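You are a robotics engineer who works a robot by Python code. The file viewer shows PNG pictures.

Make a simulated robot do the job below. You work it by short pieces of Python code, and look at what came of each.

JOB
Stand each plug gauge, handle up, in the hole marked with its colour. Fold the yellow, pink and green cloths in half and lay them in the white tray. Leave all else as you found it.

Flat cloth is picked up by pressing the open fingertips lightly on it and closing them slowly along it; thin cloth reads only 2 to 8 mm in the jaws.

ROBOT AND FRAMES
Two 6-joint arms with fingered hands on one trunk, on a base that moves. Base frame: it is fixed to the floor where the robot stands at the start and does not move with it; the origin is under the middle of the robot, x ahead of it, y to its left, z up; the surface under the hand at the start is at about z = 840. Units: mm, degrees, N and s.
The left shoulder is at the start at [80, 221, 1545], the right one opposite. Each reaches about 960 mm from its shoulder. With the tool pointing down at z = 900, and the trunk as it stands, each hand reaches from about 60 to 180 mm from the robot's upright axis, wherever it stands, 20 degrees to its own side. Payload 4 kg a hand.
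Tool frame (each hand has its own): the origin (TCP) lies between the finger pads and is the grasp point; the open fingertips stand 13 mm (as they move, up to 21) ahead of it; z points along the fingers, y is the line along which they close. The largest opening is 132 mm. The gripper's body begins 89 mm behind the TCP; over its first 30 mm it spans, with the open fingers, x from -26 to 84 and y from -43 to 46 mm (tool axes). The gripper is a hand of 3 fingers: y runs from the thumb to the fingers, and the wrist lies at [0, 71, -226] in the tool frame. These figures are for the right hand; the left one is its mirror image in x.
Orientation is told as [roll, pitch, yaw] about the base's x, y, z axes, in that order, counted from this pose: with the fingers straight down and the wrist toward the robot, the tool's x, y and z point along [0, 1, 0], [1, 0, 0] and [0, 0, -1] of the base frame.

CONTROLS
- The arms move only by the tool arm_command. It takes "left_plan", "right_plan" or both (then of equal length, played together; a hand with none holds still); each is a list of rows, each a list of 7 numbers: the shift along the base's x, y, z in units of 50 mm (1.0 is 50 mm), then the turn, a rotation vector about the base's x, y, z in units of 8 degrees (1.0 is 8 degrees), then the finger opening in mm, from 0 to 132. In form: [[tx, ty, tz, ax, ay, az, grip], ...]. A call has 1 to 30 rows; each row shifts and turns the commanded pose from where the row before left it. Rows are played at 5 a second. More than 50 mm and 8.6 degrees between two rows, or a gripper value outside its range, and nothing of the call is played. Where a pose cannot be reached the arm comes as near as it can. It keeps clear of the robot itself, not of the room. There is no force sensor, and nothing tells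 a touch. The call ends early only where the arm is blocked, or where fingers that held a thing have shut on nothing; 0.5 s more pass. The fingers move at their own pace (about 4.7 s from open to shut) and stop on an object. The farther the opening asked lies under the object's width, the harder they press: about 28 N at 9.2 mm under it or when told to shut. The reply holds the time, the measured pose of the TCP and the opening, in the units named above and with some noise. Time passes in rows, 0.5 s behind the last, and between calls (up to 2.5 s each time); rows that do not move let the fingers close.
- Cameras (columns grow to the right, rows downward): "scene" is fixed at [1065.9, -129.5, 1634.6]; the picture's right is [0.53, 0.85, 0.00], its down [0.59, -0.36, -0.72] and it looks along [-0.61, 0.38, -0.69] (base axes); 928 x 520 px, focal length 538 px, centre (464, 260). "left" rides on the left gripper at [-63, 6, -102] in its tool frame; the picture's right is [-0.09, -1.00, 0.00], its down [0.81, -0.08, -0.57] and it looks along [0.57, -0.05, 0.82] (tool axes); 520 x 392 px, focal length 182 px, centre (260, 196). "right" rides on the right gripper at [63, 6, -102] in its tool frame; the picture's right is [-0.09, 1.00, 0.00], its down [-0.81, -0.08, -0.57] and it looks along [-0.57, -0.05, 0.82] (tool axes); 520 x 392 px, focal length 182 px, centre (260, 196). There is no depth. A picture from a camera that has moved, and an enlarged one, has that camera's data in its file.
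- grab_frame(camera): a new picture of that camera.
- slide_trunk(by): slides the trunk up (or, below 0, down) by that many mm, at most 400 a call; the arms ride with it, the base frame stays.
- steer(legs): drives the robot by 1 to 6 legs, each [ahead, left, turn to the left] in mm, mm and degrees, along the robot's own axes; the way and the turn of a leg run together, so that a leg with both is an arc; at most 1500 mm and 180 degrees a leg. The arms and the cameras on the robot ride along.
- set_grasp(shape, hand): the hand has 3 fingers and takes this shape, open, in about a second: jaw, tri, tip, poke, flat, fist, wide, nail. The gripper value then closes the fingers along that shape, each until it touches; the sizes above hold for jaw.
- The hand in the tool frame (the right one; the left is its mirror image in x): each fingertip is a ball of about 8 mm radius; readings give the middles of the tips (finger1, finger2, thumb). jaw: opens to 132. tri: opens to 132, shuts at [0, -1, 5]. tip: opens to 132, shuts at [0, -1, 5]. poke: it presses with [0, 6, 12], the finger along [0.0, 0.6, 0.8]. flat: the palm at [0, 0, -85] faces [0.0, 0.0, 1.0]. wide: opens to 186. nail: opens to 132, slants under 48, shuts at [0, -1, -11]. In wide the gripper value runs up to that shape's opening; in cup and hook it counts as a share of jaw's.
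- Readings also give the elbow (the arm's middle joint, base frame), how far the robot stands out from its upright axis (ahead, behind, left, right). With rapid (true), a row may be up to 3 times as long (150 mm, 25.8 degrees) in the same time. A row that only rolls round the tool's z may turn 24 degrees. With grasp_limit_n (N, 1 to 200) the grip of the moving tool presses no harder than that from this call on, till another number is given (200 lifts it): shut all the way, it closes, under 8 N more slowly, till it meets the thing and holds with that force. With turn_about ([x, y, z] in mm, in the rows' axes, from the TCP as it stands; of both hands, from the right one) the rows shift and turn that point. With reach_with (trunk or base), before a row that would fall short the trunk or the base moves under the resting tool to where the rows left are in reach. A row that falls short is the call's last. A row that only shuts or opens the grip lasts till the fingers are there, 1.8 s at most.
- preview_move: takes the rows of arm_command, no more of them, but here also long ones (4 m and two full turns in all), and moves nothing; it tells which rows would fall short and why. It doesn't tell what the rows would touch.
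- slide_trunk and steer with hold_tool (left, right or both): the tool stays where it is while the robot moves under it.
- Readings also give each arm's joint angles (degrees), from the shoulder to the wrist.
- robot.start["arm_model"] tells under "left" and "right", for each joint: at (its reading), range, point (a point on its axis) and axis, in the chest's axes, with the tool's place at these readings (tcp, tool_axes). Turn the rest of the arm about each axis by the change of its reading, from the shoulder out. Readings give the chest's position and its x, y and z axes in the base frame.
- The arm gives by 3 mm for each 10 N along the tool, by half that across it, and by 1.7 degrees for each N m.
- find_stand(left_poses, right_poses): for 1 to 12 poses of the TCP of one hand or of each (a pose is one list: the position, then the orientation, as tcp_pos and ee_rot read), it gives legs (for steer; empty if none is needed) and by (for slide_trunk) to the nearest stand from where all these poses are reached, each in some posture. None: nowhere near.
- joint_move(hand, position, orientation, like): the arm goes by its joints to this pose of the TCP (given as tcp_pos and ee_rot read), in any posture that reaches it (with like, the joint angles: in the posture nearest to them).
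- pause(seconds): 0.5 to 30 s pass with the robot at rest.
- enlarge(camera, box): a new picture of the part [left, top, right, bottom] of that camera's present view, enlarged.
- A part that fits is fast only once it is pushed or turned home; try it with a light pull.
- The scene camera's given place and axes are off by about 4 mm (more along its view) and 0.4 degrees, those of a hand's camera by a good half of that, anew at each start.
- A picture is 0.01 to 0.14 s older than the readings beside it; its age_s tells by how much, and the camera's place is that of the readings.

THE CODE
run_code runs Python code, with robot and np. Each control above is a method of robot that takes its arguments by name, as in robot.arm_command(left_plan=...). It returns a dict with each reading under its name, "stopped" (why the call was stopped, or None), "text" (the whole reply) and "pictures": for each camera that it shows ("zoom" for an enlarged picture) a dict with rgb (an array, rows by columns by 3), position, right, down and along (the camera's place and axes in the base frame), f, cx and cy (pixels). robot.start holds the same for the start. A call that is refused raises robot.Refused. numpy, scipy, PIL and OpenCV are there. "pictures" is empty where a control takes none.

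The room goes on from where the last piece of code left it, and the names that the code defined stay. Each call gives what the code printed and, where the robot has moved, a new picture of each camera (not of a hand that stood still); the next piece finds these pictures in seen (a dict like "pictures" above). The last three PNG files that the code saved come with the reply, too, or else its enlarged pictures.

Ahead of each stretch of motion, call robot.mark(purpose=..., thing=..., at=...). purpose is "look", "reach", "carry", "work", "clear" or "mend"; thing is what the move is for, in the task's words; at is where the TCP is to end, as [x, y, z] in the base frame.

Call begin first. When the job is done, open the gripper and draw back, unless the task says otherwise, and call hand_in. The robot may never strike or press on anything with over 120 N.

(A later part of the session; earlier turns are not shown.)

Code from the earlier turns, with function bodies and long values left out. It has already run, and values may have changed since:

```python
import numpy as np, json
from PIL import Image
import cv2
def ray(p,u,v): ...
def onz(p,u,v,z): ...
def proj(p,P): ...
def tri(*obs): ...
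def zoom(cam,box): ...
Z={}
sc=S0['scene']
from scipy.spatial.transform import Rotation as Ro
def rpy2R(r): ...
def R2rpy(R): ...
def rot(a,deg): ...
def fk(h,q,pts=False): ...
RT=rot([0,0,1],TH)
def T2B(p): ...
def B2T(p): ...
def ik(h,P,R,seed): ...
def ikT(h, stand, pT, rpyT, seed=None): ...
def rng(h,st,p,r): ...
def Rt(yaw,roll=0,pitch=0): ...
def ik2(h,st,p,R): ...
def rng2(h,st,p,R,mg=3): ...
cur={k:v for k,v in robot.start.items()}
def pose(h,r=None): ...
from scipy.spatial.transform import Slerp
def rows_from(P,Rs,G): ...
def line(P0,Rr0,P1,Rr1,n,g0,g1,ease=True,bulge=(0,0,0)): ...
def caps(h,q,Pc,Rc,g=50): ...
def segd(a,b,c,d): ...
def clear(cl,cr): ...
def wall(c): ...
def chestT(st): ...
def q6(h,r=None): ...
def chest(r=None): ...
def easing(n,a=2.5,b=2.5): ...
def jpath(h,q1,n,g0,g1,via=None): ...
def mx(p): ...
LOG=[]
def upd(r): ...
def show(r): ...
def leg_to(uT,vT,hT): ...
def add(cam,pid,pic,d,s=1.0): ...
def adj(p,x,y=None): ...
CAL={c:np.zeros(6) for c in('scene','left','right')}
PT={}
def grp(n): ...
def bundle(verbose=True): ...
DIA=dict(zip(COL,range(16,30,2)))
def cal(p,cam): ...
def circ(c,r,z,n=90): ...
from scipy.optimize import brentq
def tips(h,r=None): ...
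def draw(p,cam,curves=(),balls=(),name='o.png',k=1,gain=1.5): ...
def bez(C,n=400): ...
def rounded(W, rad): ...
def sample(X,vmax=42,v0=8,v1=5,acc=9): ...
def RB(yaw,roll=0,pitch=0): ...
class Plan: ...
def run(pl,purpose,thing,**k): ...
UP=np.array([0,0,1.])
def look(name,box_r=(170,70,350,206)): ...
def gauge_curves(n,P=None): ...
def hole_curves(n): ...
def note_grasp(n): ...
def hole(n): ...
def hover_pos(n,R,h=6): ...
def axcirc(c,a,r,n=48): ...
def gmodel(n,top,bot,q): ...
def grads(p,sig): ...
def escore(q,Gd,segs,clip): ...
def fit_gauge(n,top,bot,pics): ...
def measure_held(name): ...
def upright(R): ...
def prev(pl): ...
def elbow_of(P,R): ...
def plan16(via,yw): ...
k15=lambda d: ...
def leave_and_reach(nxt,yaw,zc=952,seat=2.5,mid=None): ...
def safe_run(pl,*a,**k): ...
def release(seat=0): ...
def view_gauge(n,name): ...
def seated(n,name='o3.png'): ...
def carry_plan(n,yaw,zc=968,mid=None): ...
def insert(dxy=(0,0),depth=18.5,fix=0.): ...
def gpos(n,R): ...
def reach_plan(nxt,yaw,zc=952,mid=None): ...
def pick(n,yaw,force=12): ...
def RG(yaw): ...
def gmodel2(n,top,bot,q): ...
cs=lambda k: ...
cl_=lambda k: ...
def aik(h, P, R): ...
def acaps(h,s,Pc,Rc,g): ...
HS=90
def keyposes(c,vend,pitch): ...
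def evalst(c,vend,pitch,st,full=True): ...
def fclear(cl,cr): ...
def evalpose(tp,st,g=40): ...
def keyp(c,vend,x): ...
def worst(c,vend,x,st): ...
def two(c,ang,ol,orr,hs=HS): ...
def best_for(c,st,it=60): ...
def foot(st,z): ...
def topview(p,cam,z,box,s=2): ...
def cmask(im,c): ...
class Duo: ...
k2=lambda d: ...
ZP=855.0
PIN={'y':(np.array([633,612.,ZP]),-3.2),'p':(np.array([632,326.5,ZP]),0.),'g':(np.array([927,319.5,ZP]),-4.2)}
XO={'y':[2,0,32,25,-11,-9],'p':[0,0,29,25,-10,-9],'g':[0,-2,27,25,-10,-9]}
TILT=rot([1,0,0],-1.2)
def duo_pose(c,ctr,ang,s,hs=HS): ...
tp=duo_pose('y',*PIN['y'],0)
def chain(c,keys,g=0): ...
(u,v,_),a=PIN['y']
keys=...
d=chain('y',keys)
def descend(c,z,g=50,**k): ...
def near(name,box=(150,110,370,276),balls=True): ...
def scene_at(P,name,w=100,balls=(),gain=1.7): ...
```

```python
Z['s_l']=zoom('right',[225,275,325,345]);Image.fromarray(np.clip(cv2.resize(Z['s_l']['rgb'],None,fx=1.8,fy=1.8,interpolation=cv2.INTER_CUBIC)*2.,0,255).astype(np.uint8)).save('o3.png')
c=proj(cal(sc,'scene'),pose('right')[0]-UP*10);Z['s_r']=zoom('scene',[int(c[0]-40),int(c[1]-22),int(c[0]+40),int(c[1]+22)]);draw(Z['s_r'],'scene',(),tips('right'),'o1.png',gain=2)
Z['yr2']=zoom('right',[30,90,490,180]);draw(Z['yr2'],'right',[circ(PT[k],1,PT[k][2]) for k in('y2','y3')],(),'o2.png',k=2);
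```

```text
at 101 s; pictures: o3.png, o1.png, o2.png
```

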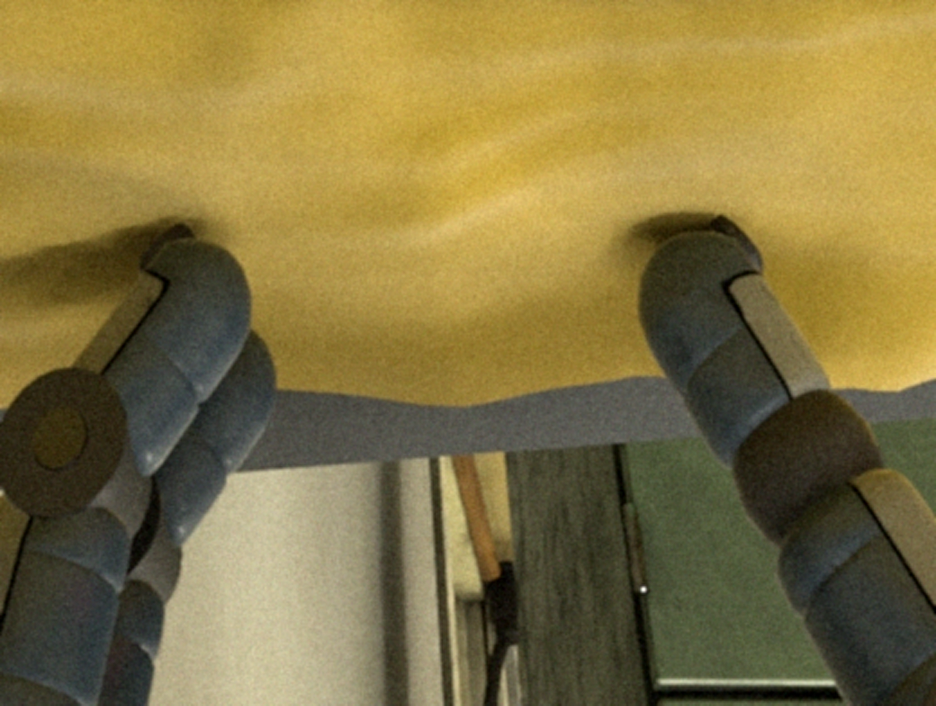

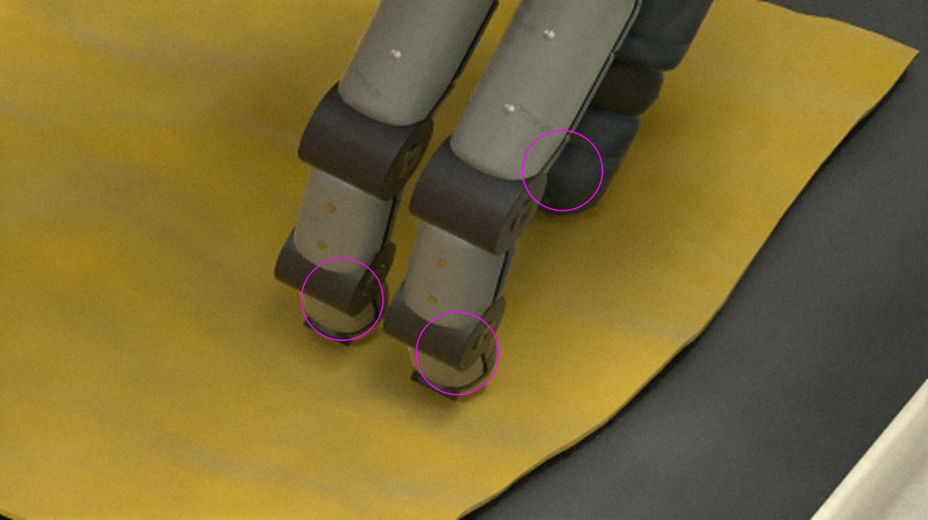

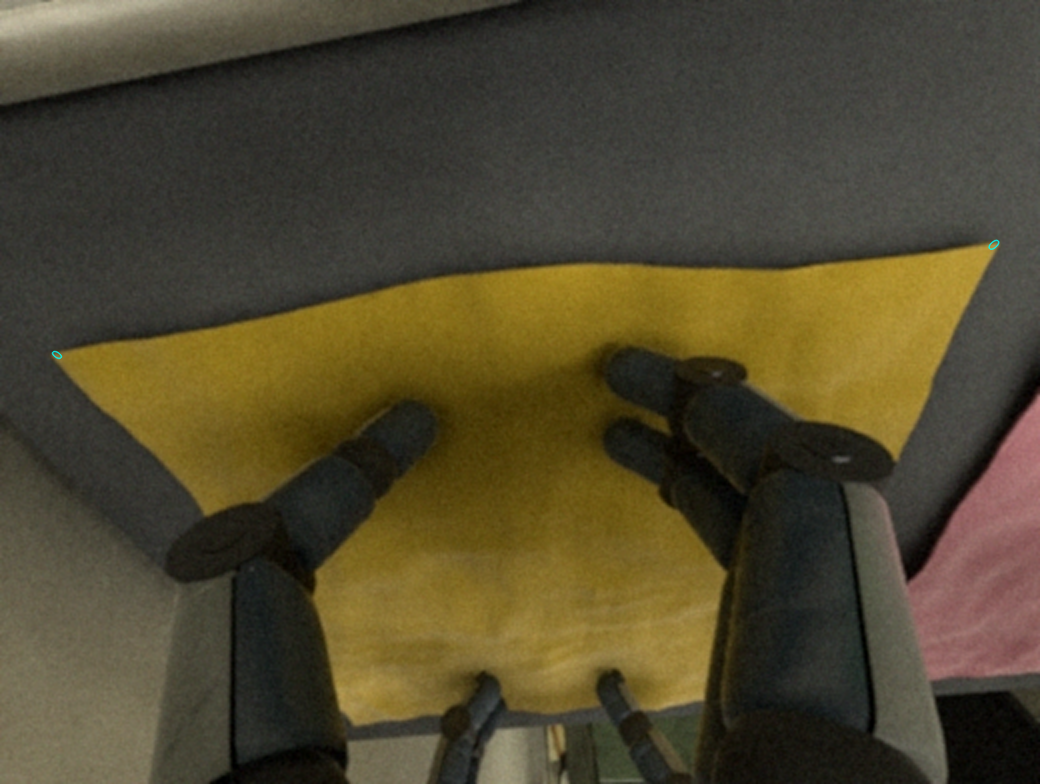

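```python
print(robot.grab_frame(camera='scene').keys())
b4={h:(pose(h)[0].copy(),q6(h).copy()) for h in('left','right')}
d=Duo(50,50)
for h in d.pl: d.add(h,d.pl[h].P[0]-UP*2,d.pl[h].R[0],50)
d.run('reach','yellow cloth')
for h in b4: print(h,pose(h)[0]-b4[h][0],q6(h)-b4[h][1])
Z['s_l']=zoom('right',[225,275,325,345]);Image.fromarray(np.clip(cv2.resize(Z['s_l']['rgb'],None,fx=1.8,fy=1.8,interpolation=cv2.INTER_CUBIC)*2.,0,255).astype(np.uint8)).save('o3.png')
Z['s_r']=zoom('scene',[int(c[0]-40),int(c[1]-22),int(c[0]+40),int(c[1]+22)]);draw(Z['s_r'],'scene',(),tips('right'),'o1.png',gain=2);
```

```text
dict_keys(['stopped', 'text', 'taken', 'pictures'])
reach yellow cloth t 101.6 stop None chest [283.4, 446.2, 1545.2]
  left T [543.5 616.5 854.6] err [ 0.  -0.2  1.5] [-0.1 -0.   0. ] w 50.1 [[-11.6, 33.3, 4.9], [11.4, 33.1, 5.2], [-0.4, -33.3, 3.9]]
  right T [722.7 607.2 855. ] err [-0.   0.5  1.7] [ 0.3  0.1 -0.1] w 48.8 [[12.2, 32.1, 5.1], [-12.0, 32.7, 5.4], [0.2, -33.0, 3.0]]
left [ 0.1 -0.2 -0.5] [ 0.2  0.  -0.2  0.   0.  -0.2]
right [-0.2  0.5 -0.3] [ 0.   0.  -0.1  0.2  0.4 -0.1]
at 102 s; pictures: scene, o3.png, o1.png
```

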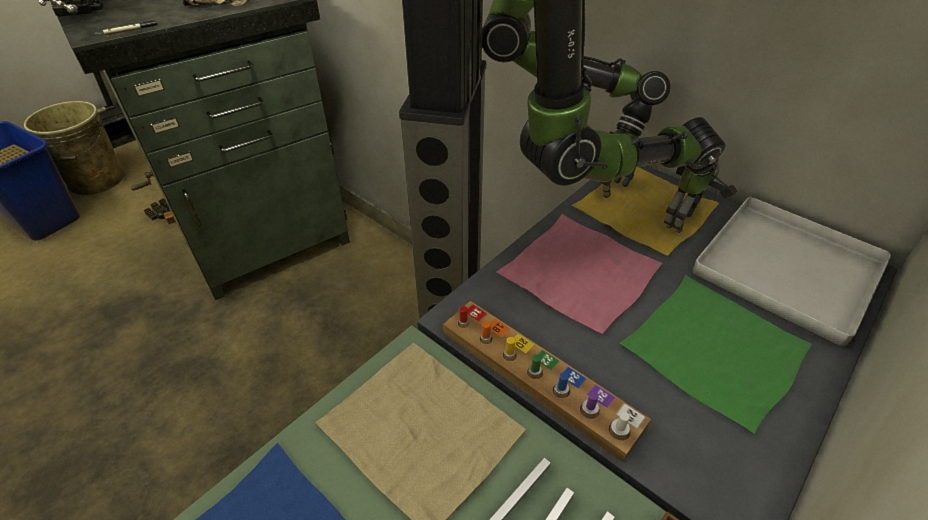

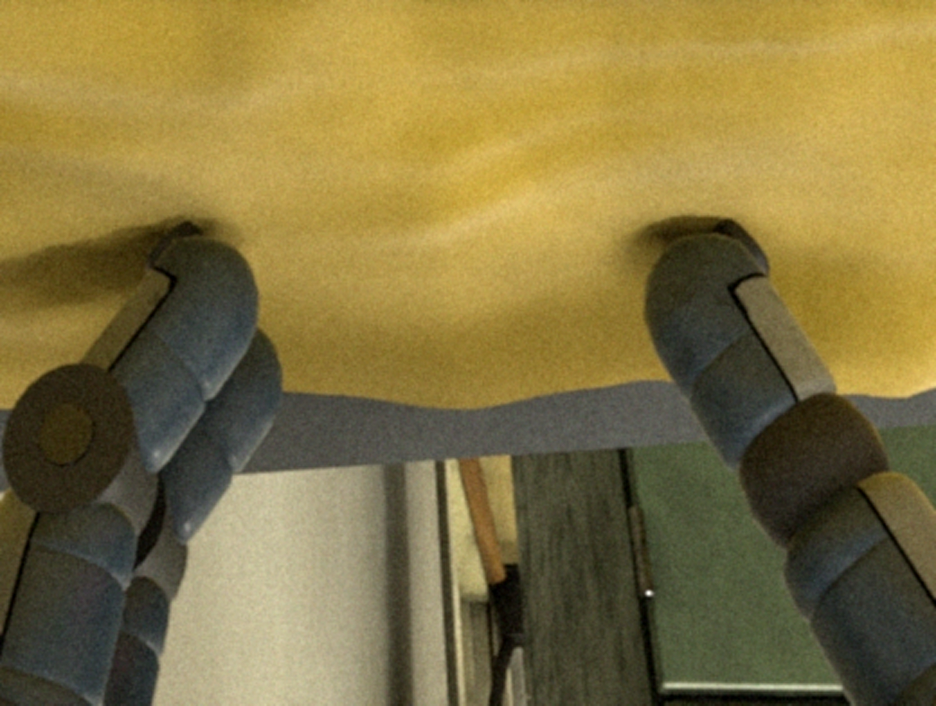

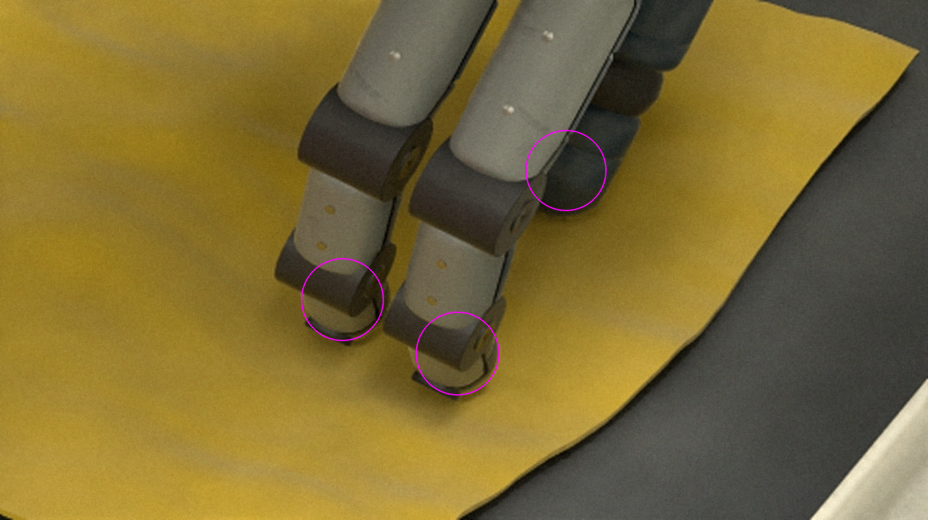

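```python
def pinch(name,dz=-.5,g0=50):
    d=Duo(g0,g0);gs=list(np.linspace(g0,0,11)[1:])+[0]
    for i,g in enumerate(gs):
        for h in d.pl: d.add(h,d.pl[h].P[0]+UP*dz*min(1,(i+1)/8),d.pl[h].R[0],g)
    return d.run('work',name,grasp_limit_n=200)
pinch('yellow cloth')
near('t2',balls=False);scene_at(T2B([633,612,860]),'yt',w=85)
Z['s_l']=zoom('right',[205,255,345,355]);Image.fromarray(np.clip(cv2.resize(Z['s_l']['rgb'],None,fx=1.5,fy=1.5,interpolation=cv2.INTER_CUBIC)*2.,0,255).astype(np.uint8)).save('o3.png')
```

```text
work yellow cloth t 106.2 stop None chest [283.3, 446.7, 1545.2]
  left T [543.3 616.9 854. ] err [-0.2  0.4 -0.1] [ 0.2  0.1 -0. ] w 4.6 [[-11.9, 2.8, 2.3], [11.8, 6.5, 2.9], [0.2, 1.1, -2.2]]
  right T [723.  608.2 853.9] err [ 0.3  1.  -0.6] [-0.2 -0.4  0. ] w 0.0 [[12.0, 4.1, 4.7], [-12.3, 4.8, 4.1], [-0.2, -2.5, 2.0]]
at 106 s; pictures: scene, right, left, o2.png, o1.png, o3.png
```

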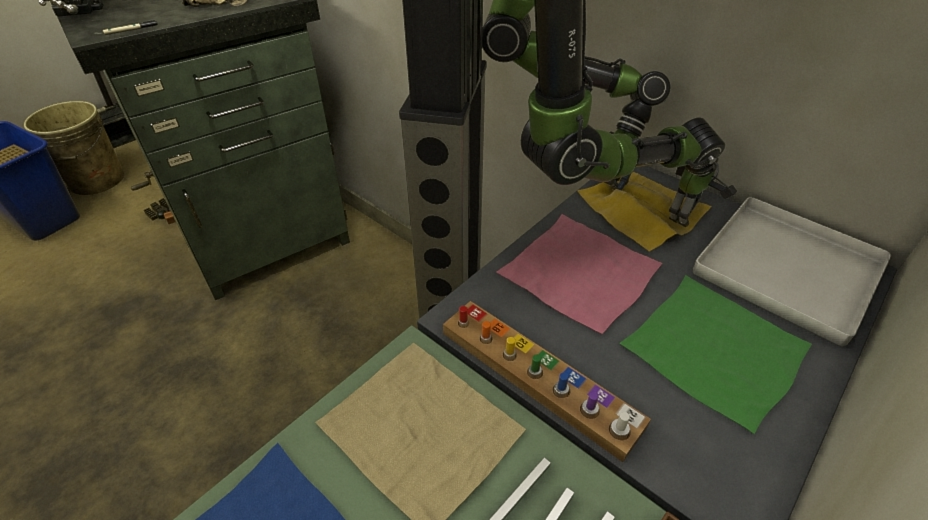

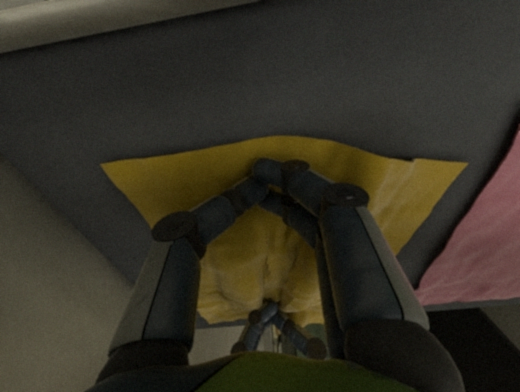

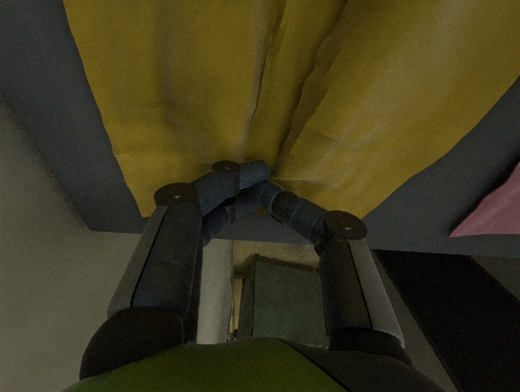

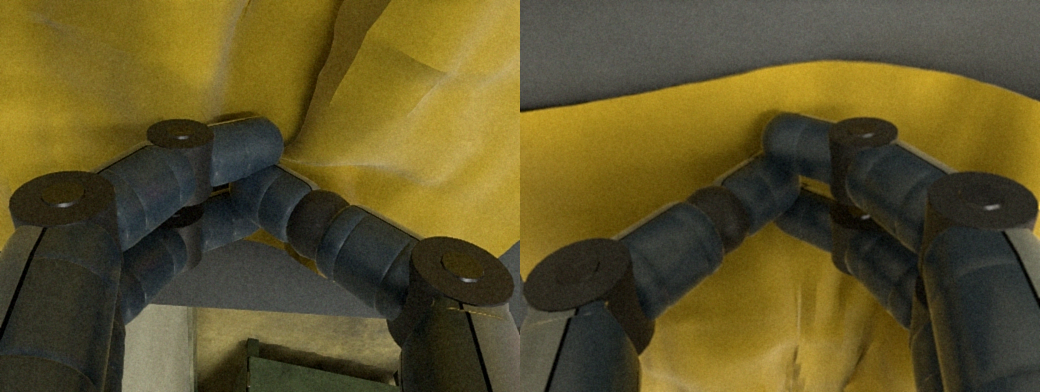

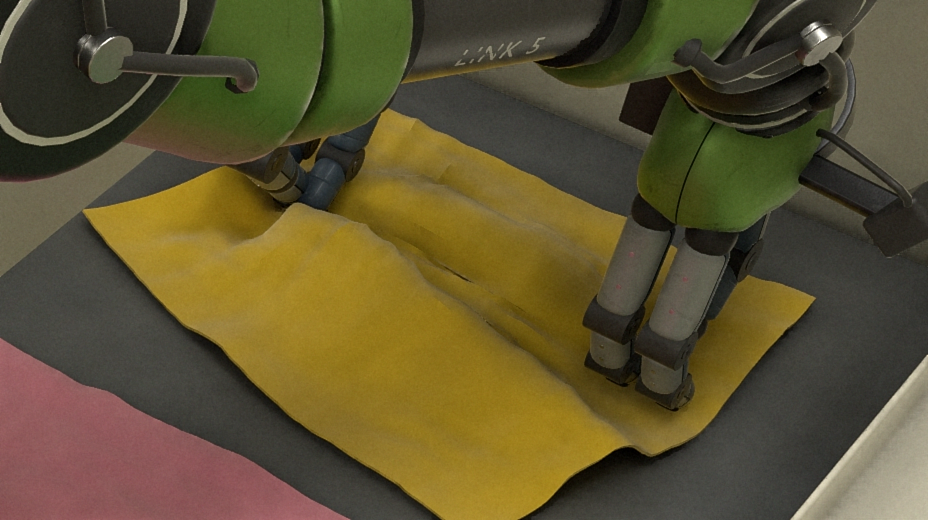

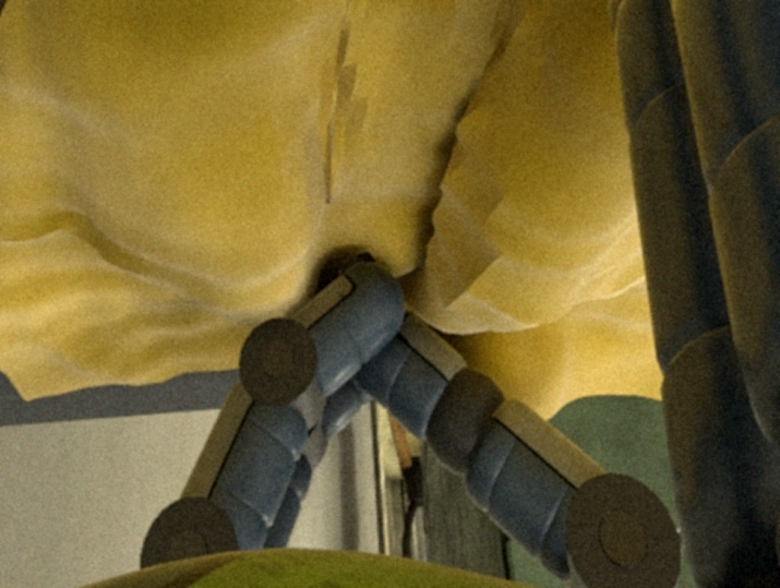

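```python
d=Duo(0,0)
for z in(5,12,21,30):
    for h in d.pl: d.add(h,d.pl[h].P[0]+UP*z,d.pl[h].R[0],0)
d.run('work','yellow cloth')
near('t3',balls=False);scene_at(T2B([633,612,860]),'yt',w=85)
Z['s_l']=zoom('right',[205,255,345,355]);Image.fromarray(np.clip(cv2.resize(Z['s_l']['rgb'],None,fx=1.5,fy=1.5,interpolation=cv2.INTER_CUBIC)*2.,0,255).astype(np.uint8)).save('o3.png')
```

```text
work yellow cloth t 107.4 stop stopped in row 3 (right hand): the held thing left the tool; the commanded pose is now the measured one chest [283.5, 446.9, 1545.1]
  left T [543.2 616.3 871.4] err [ -0.1  -0.6 -12.6] [-0.1 -0.  -0. ] w 2.8 [[-11.9, 2.8, 2.3], [12.4, 3.3, 1.9], [0.2, 1.1, -2.2]]
  right T [723.1 606.7 871.5] err [  0.1  -1.5 -12.4] [-0.1 -0.  -0. ] w 0.0 [[11.5, 2.3, 5.1], [-12.2, 1.3, 4.7], [0.3, -0.3, 2.4]]
at 108 s; pictures: scene, right, left, o2.png, o1.png, o3.png
```

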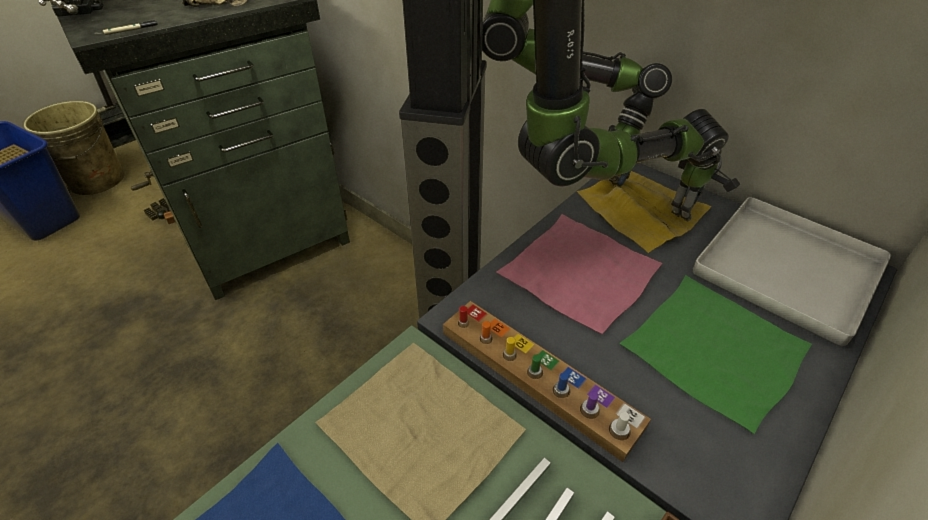

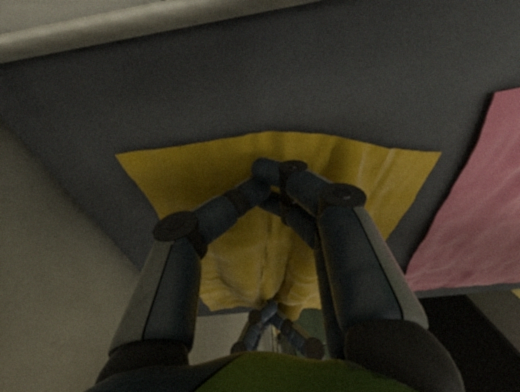

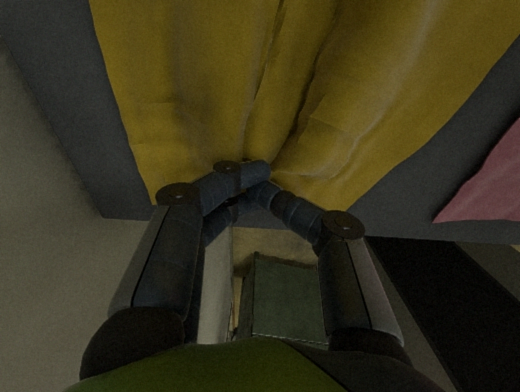

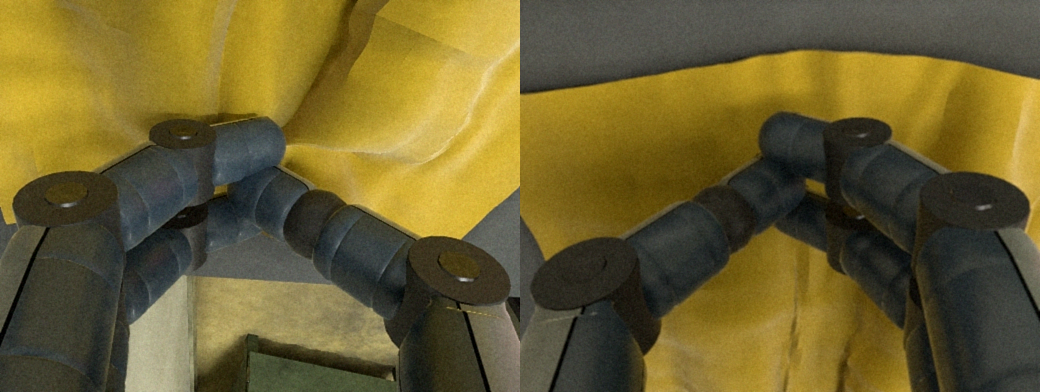

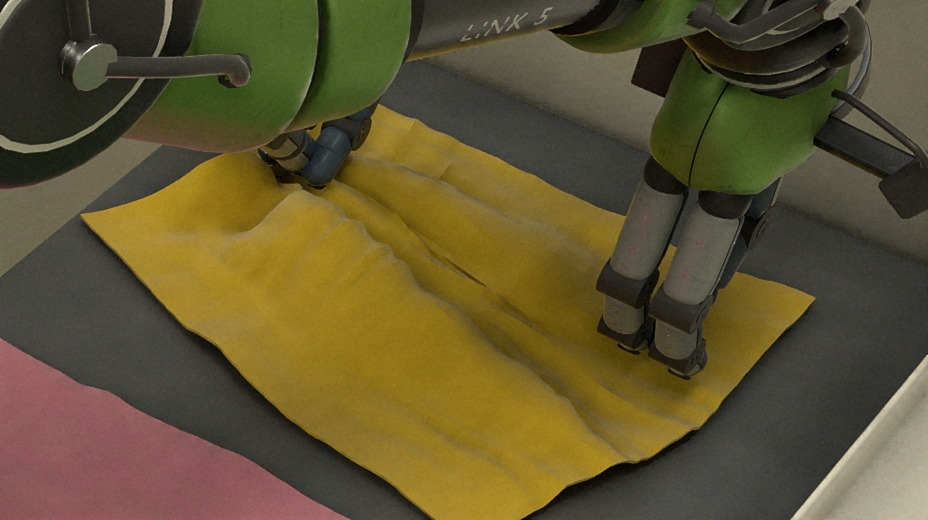

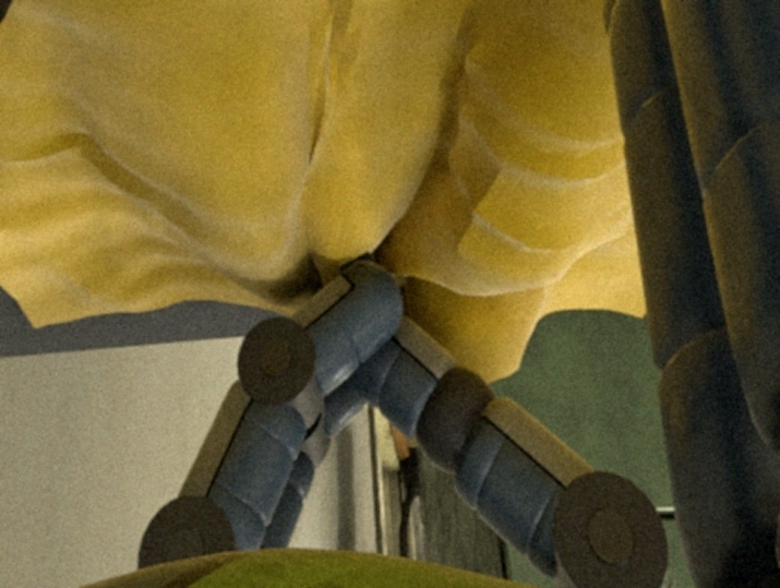

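```python
def big(p,name,k=1.8,gain=2.): Image.fromarray(np.clip(cv2.resize(p['rgb'],None,fx=k,fy=k,interpolation=cv2.INTER_CUBIC).astype(float)*gain,0,255).astype(np.uint8)).save(name)
big(zoom('right',[232,280,318,345]),'o1.png')
big(zoom('left',[215,145,305,213]),'o2.png')
c=proj(cal(sc,'scene'),pose('left')[0]-UP*10);big(zoom('scene',[int(c[0]-35),int(c[1]-20),int(c[0]+35),int(c[1]+20)]),'o3.png',k=1)
p=cal(Z['yt'],'scene')
for n,uv in dict(y4=(80,214),y2=(816,298),y1=(385,106)).items(): print(n,B2T(onz(p,*uv,844.5)),B2T(PT[n]))
p=cal(seen['right'],'right')
for n,uv in dict(y2=(116,154),y3=(442,152)).items(): print(n,B2T(onz(p,*uv,844.5)),B2T(PT[n]))
print(LOG[-1]['text'])
```

```text
y4 [477.2 552.  844.5] [499.4 494.6 844.6]
y2 [751.7 709.4 844.5] [760.5 732.7 845.3]
y1 [538.9 718.3 844.5] [509.1 743.1 844. ]
y2 [752.5 708.3 844.5] [760.5 732.7 845.3]
y3 [716.8 469.8 844.5] [751.2 482.4 844.7]
time_s: 107.4
left_tcp_pos: [339.3, 748.2, 871.4]
left_ee_rot: [-0.3, -0.9, 105.7]
left_gripper_width: 2.8
left_shape: jaw
left_fingertips: [[-11.9, 2.8, 2.3], [12.4, 3.3, 1.9], [0.2, 1.1, -2.2]]
left_joint angles: [0.9, -24.4, 0.0, 105.7, 33.3, -101.9, 59.0]
left_elbow: [96.0, 566.0, 1188.0]
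right_tcp_pos: [514.1, 791.6, 871.5]
right_ee_rot: [0.0, -1.3, -76.2]
right_gripper_width: 0.0
right_shape: jaw
right_fingertips: [[11.5, 2.3, 5.1], [-12.2, 1.3, 4.7], [0.3, -0.3, 2.4]]
right_joint angles: [-38.6, 0.2, 0.0, 84.2, 15.4, -48.2, 154.9]
right_elbow: [502.0, 391.0, 1170.0]
left joints allow a turn about the tool's z of: [30.0, -90.0]
right joints allow a turn about the tool's z of: [10.0, -150.0]
trunk travel left (down, up): [-798.0, 42.0]
robot x, y, heading: [279.1, 444.0, 46.8]
stands out: [490.0, 290.0, 290.0, 320.0]
chest position: [283.5, 446.9, 1545.1]
chest axes: [[0.6853, 0.7282, -0.0009], [-0.7282, 0.6853, -0.0004], [0.0003, 0.001, 1.0]]
stopped in row 3 (right hand): the held thing left the tool; the commanded pose is now the measured one
at 108 s; pictures: o1.png, o2.png, o3.png
```

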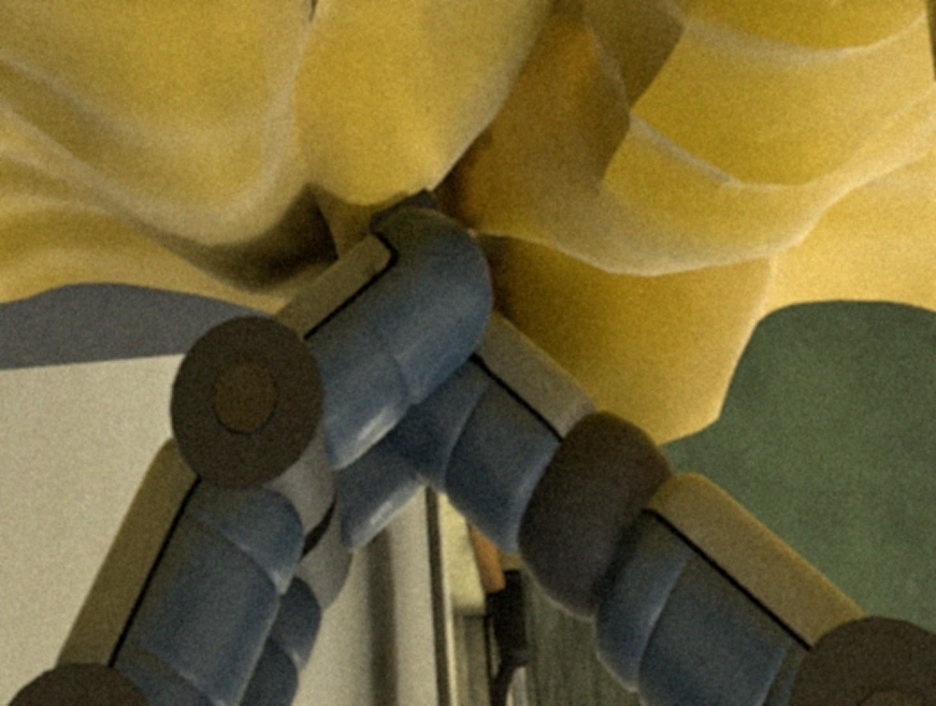

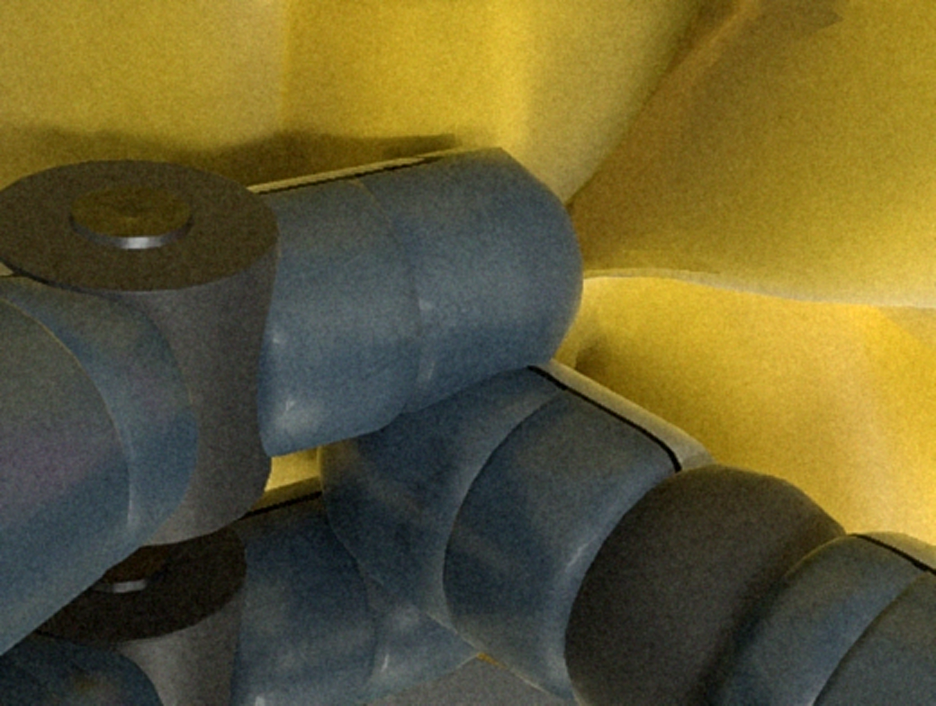

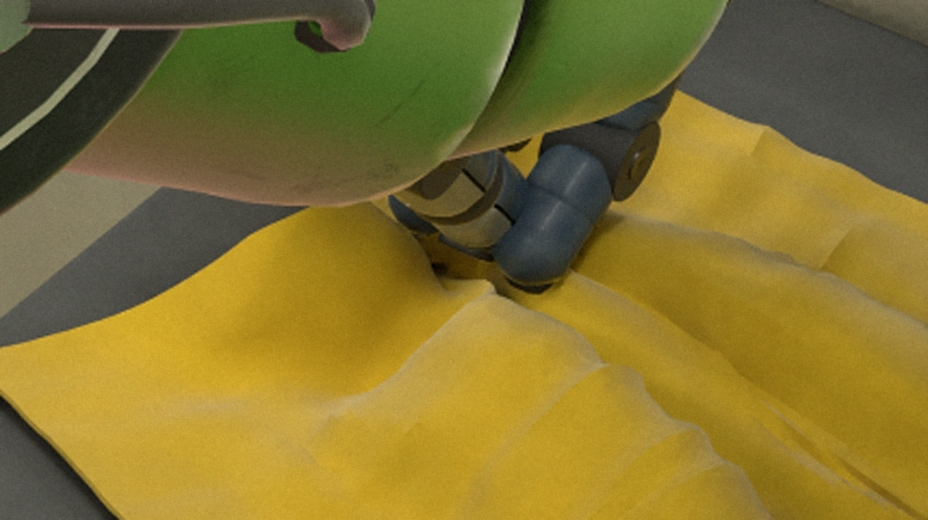

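```python
Z['yw']=zoom('scene',[560,160,730,262]);big(Z['yw'],'o1.png',k=1.2,gain=1.8)
Z['ywr']=zoom('right',[90,100,470,386]);big(Z['ywr'],'o2.png',k=2,gain=1.9)
Z['ywl']=zoom('left',[60,0,520,346]);big(Z['ywl'],'o3.png',k=2,gain=2.2)
```

```text
at 108 s; pictures: o1.png, o2.png, o3.png
```

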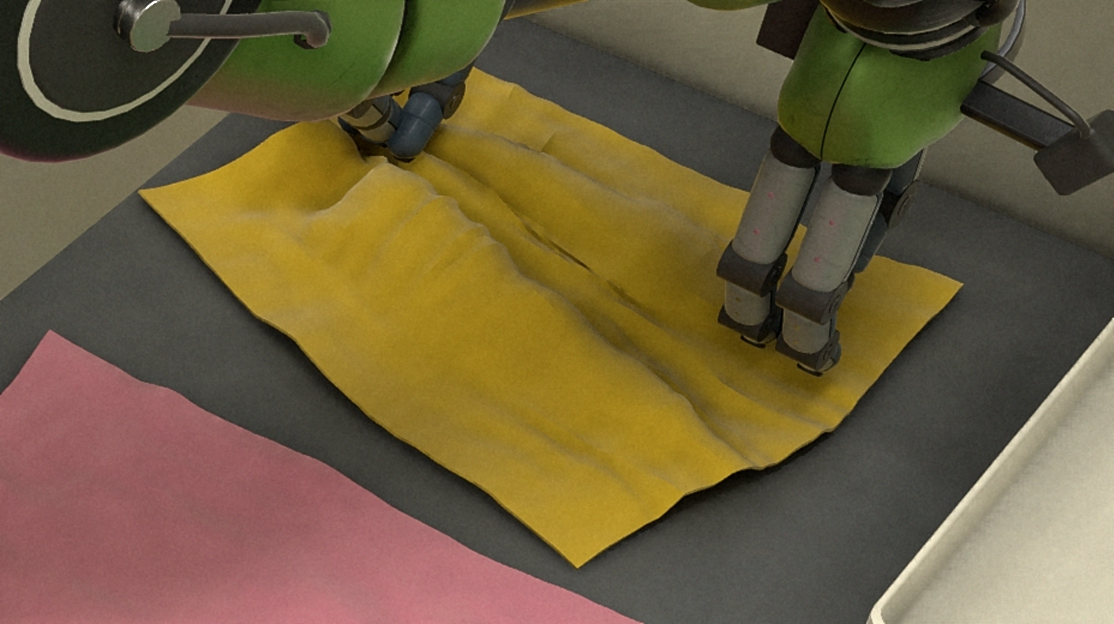

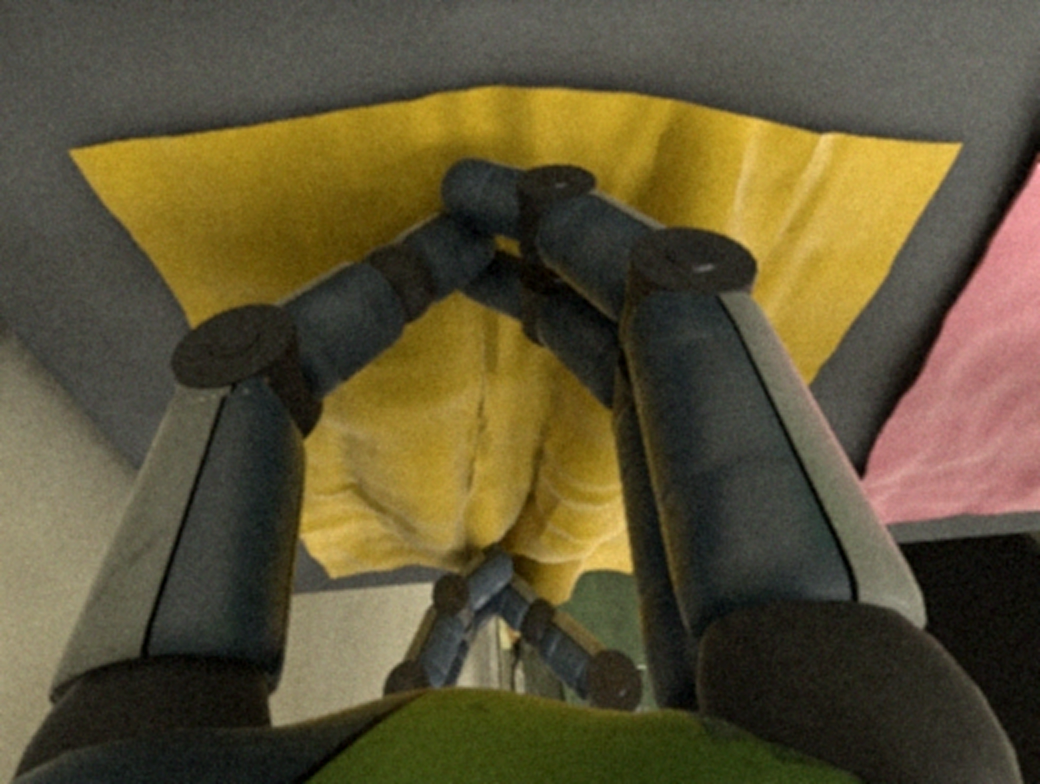

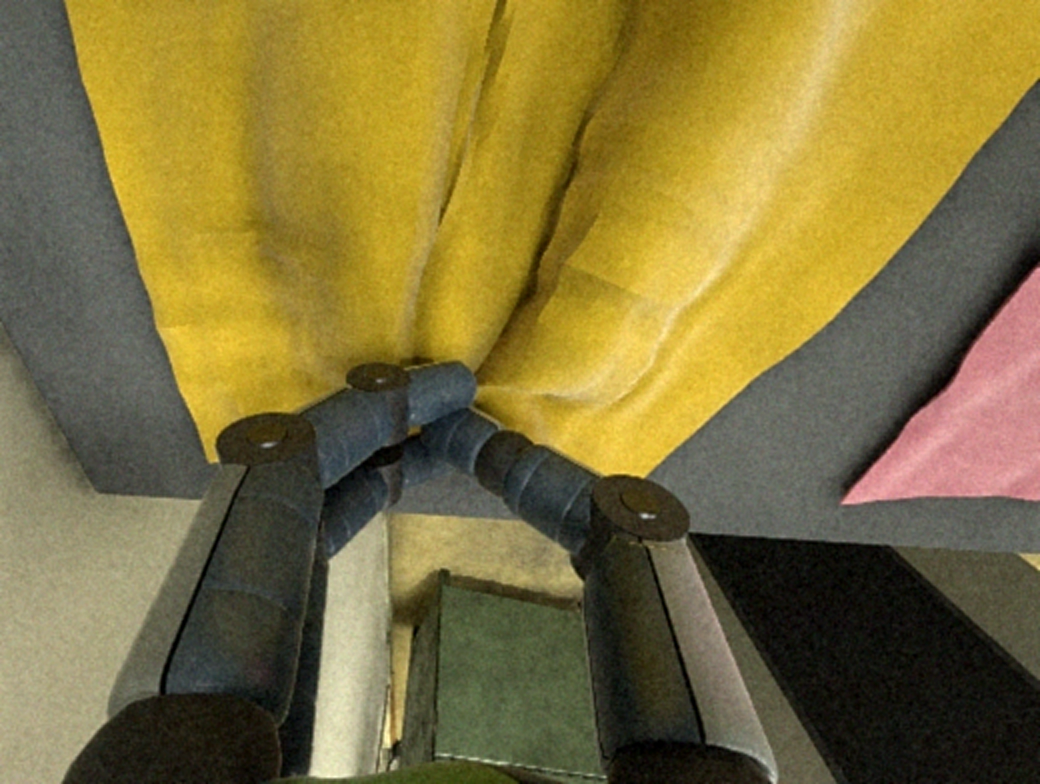

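```python
ps,pr_,pl__=cal(Z['yw'],'scene'),cal(Z['ywr'],'right'),cal(Z['ywl'],'left')
for n,obs in dict(y3=((ps,579/1.2,568/1.2),(pr_,963/2,143/2)),y2=((ps,964/1.2,284/1.2),(pr_,69/2,150/2)),y1=((pl__,207/2,463/2),(pr_,331/2,578/2))).items():
    X,e=tri(*obs);print(n,B2T(X),e)
for z in(844.5,850,860):print('y4',B2T(onz(ps,138/1.2,191/1.2,z)),proj(pl__,onz(ps,138/1.2,191/1.2,z))*2)
ims=[]
for p,c in((Z['yw'],'scene'),(seen['right'],'right')):
    i2,U2,V2=topview(p,c,846,(460,790,440,770),2);i2=np.clip(i2*1.8,0,255).astype(np.uint8)
    for h in('left','right'):
        t=B2T(pose(h)[0]);cv2.circle(i2,(int((770-t[1])*2),int((790-t[0])*2)),6,(255,0,255),2)
    ims.append(i2)
Image.fromarray(np.hstack(ims)).save('o1.png')
```

```text
y3 [715.3 467.2 841.8] [array([-0., -0.]), array([ 0., -0.])]
y2 [752.2 708.6 845.1] [array([0.3, 0.2]), array([0.2, 0.3])]
y1 [499.2 715.1 843. ] [array([-0.6,  0.1]), array([ 0.4, -0.2])]
y4 [477.3 551.3 844.5] [591.  528.3]
y4 [480.8 544.4 850. ] [612.3 533. ]
y4 [487.2 532.  860. ] [655.  542.4]
at 108 s; pictures: o1.png
```

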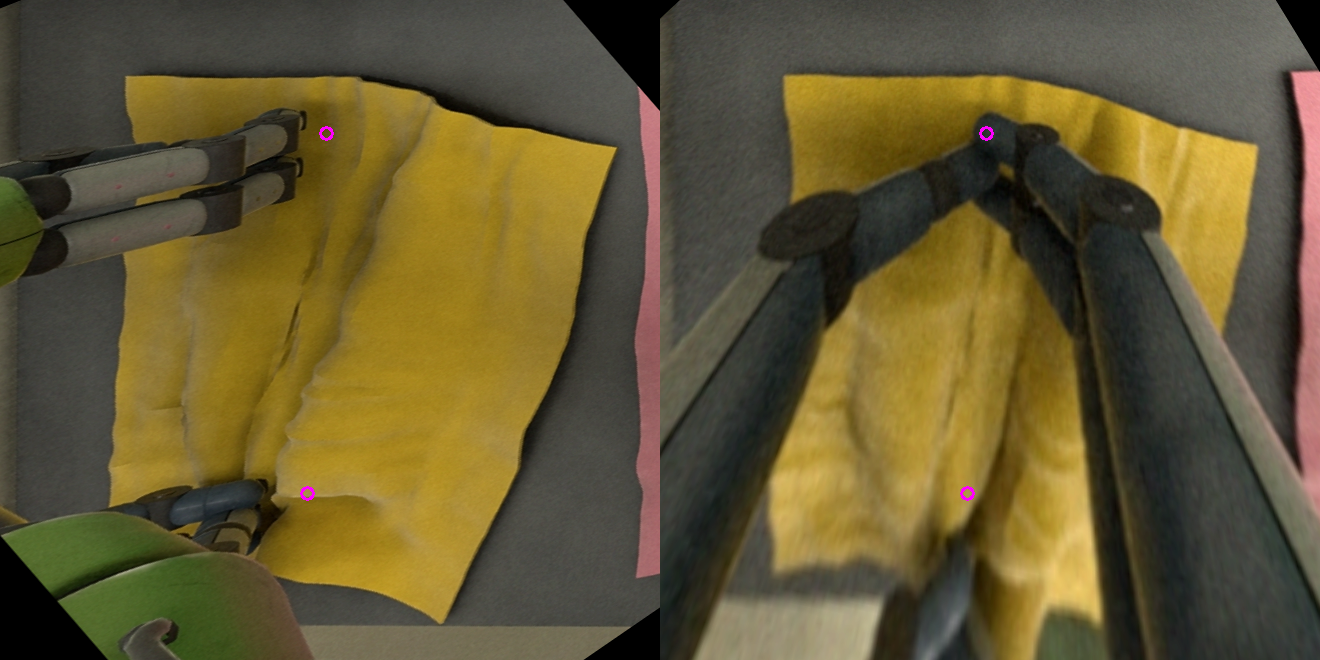

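```python
Rr=RB(-98)@rot([1,0,0],-0.2);P0=pose('right')[0]
pl=Plan('right',0)
tgt=T2B([713,590,876])
for i in range(1,7):
    t=i/6;pl.P.append(P0+(tgt-P0)*t+UP*4*np.sin(np.pi*t));pl.R.append(Slerp([0,1],Ro.from_matrix([pl.R[0],Rr]))(t).as_matrix());pl.G.append(46)
pl.go([T2B([713,590,858])],vmax=8,v0=6,v1=4).go([T2B([713,590,852.5])],vmax=3,v0=3,v1=3)
r=safe_run(pl,'mend','yellow cloth')
big(zoom('right',[170,120,360,263]),'o2.png');scene_at(T2B([680,590,860]),'yt',w=60)
```

```text
mend yellow cloth rows 11 t 110.9 stop None T [712.7 589.9 855. ] err [-0.2 -0.2  2.5] [-0.2  0.1  0.1] w 46.0 [[12.2, 31.9, 6.0], [-11.5, 31.6, 5.7], [0.2, -32.7, 3.6]] chest z 1545.2
at 111 s; pictures: scene, right, o2.png, o1.png
```

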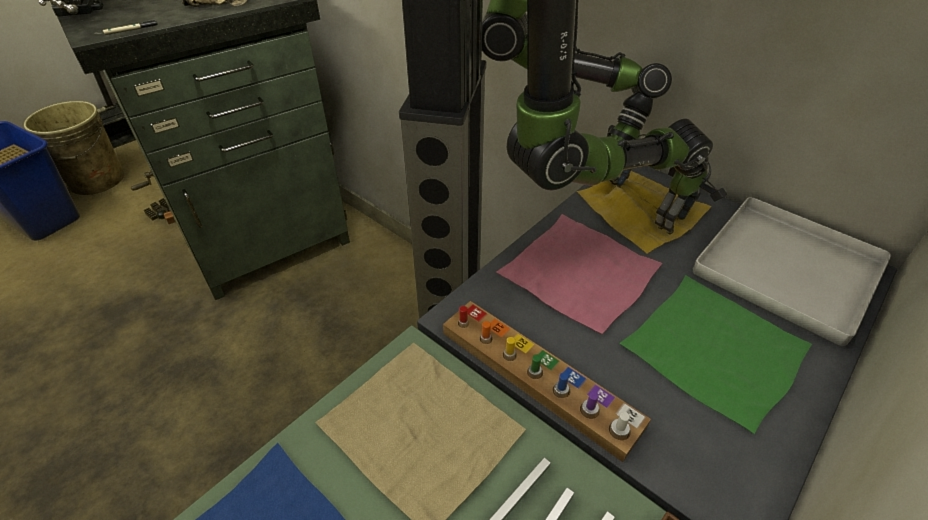

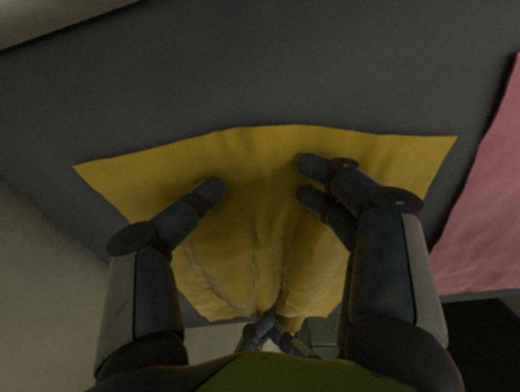

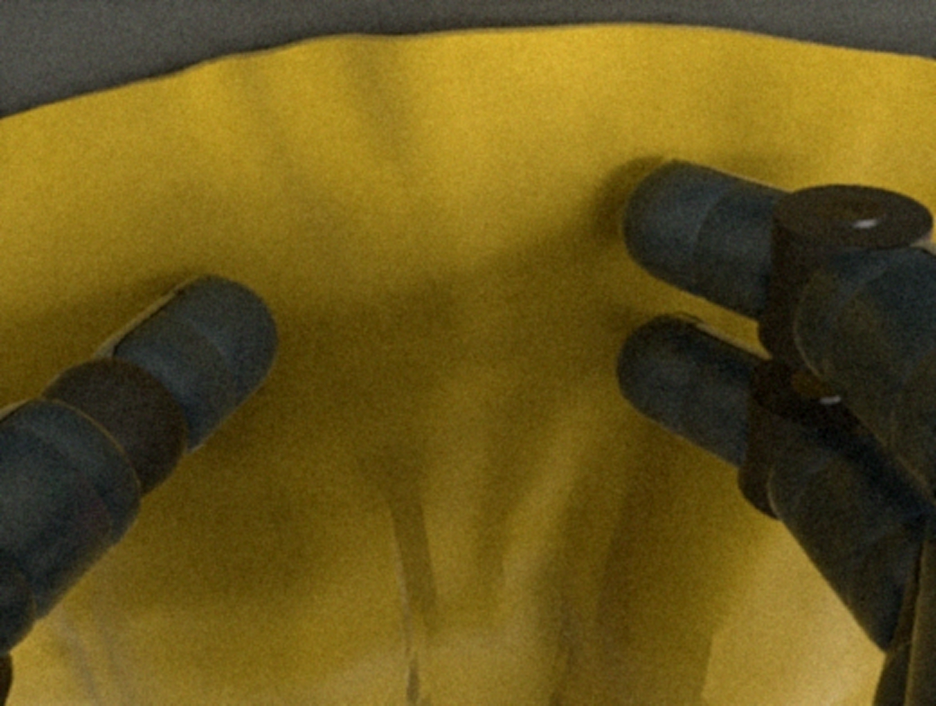

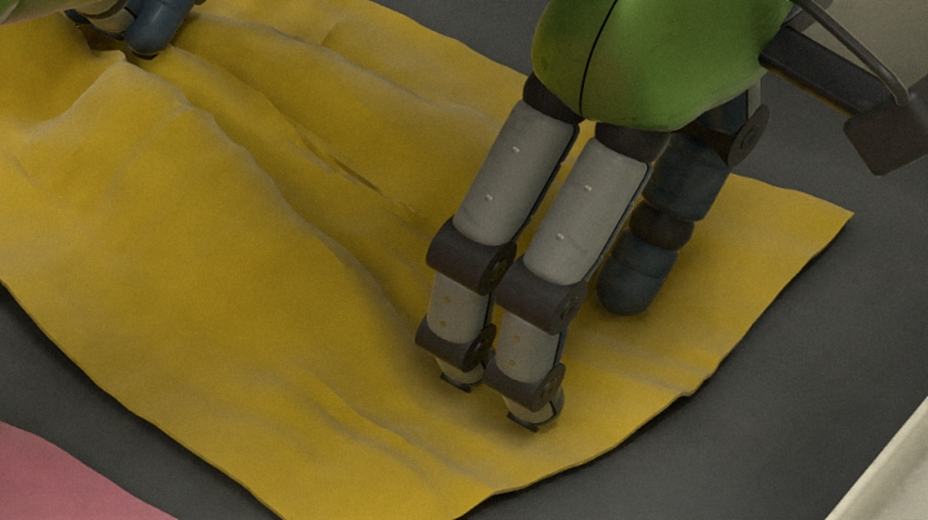

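```python
def close_part(h,gs,purpose,thing,dz=0):
    pl=Plan(h,gs[0])
    for i,g in enumerate(gs): pl.P.append(pl.P[0]+UP*dz*(i+1)/len(gs));pl.R.append(pl.R[0]);pl.G.append(g)
    return run(pl,purpose,thing)
close_part('right',[42,38,34,30,26,22],'mend','yellow cloth')
big(zoom('right',[170,120,360,263]),'o2.png');scene_at(T2B([680,590,860]),'yt',w=60)
```

```text
mend yellow cloth rows 6 t 113.1 stop None T [712.7 589.9 853. ] err [ 0.  0. -2.] [0.2 0.  0. ] w 14.7 [[12.4, 11.8, 3.3], [-11.6, 10.5, 2.1], [0.3, -10.9, 2.1]] chest z 1545.1
at 113 s; pictures: scene, right, o2.png, o1.png
```

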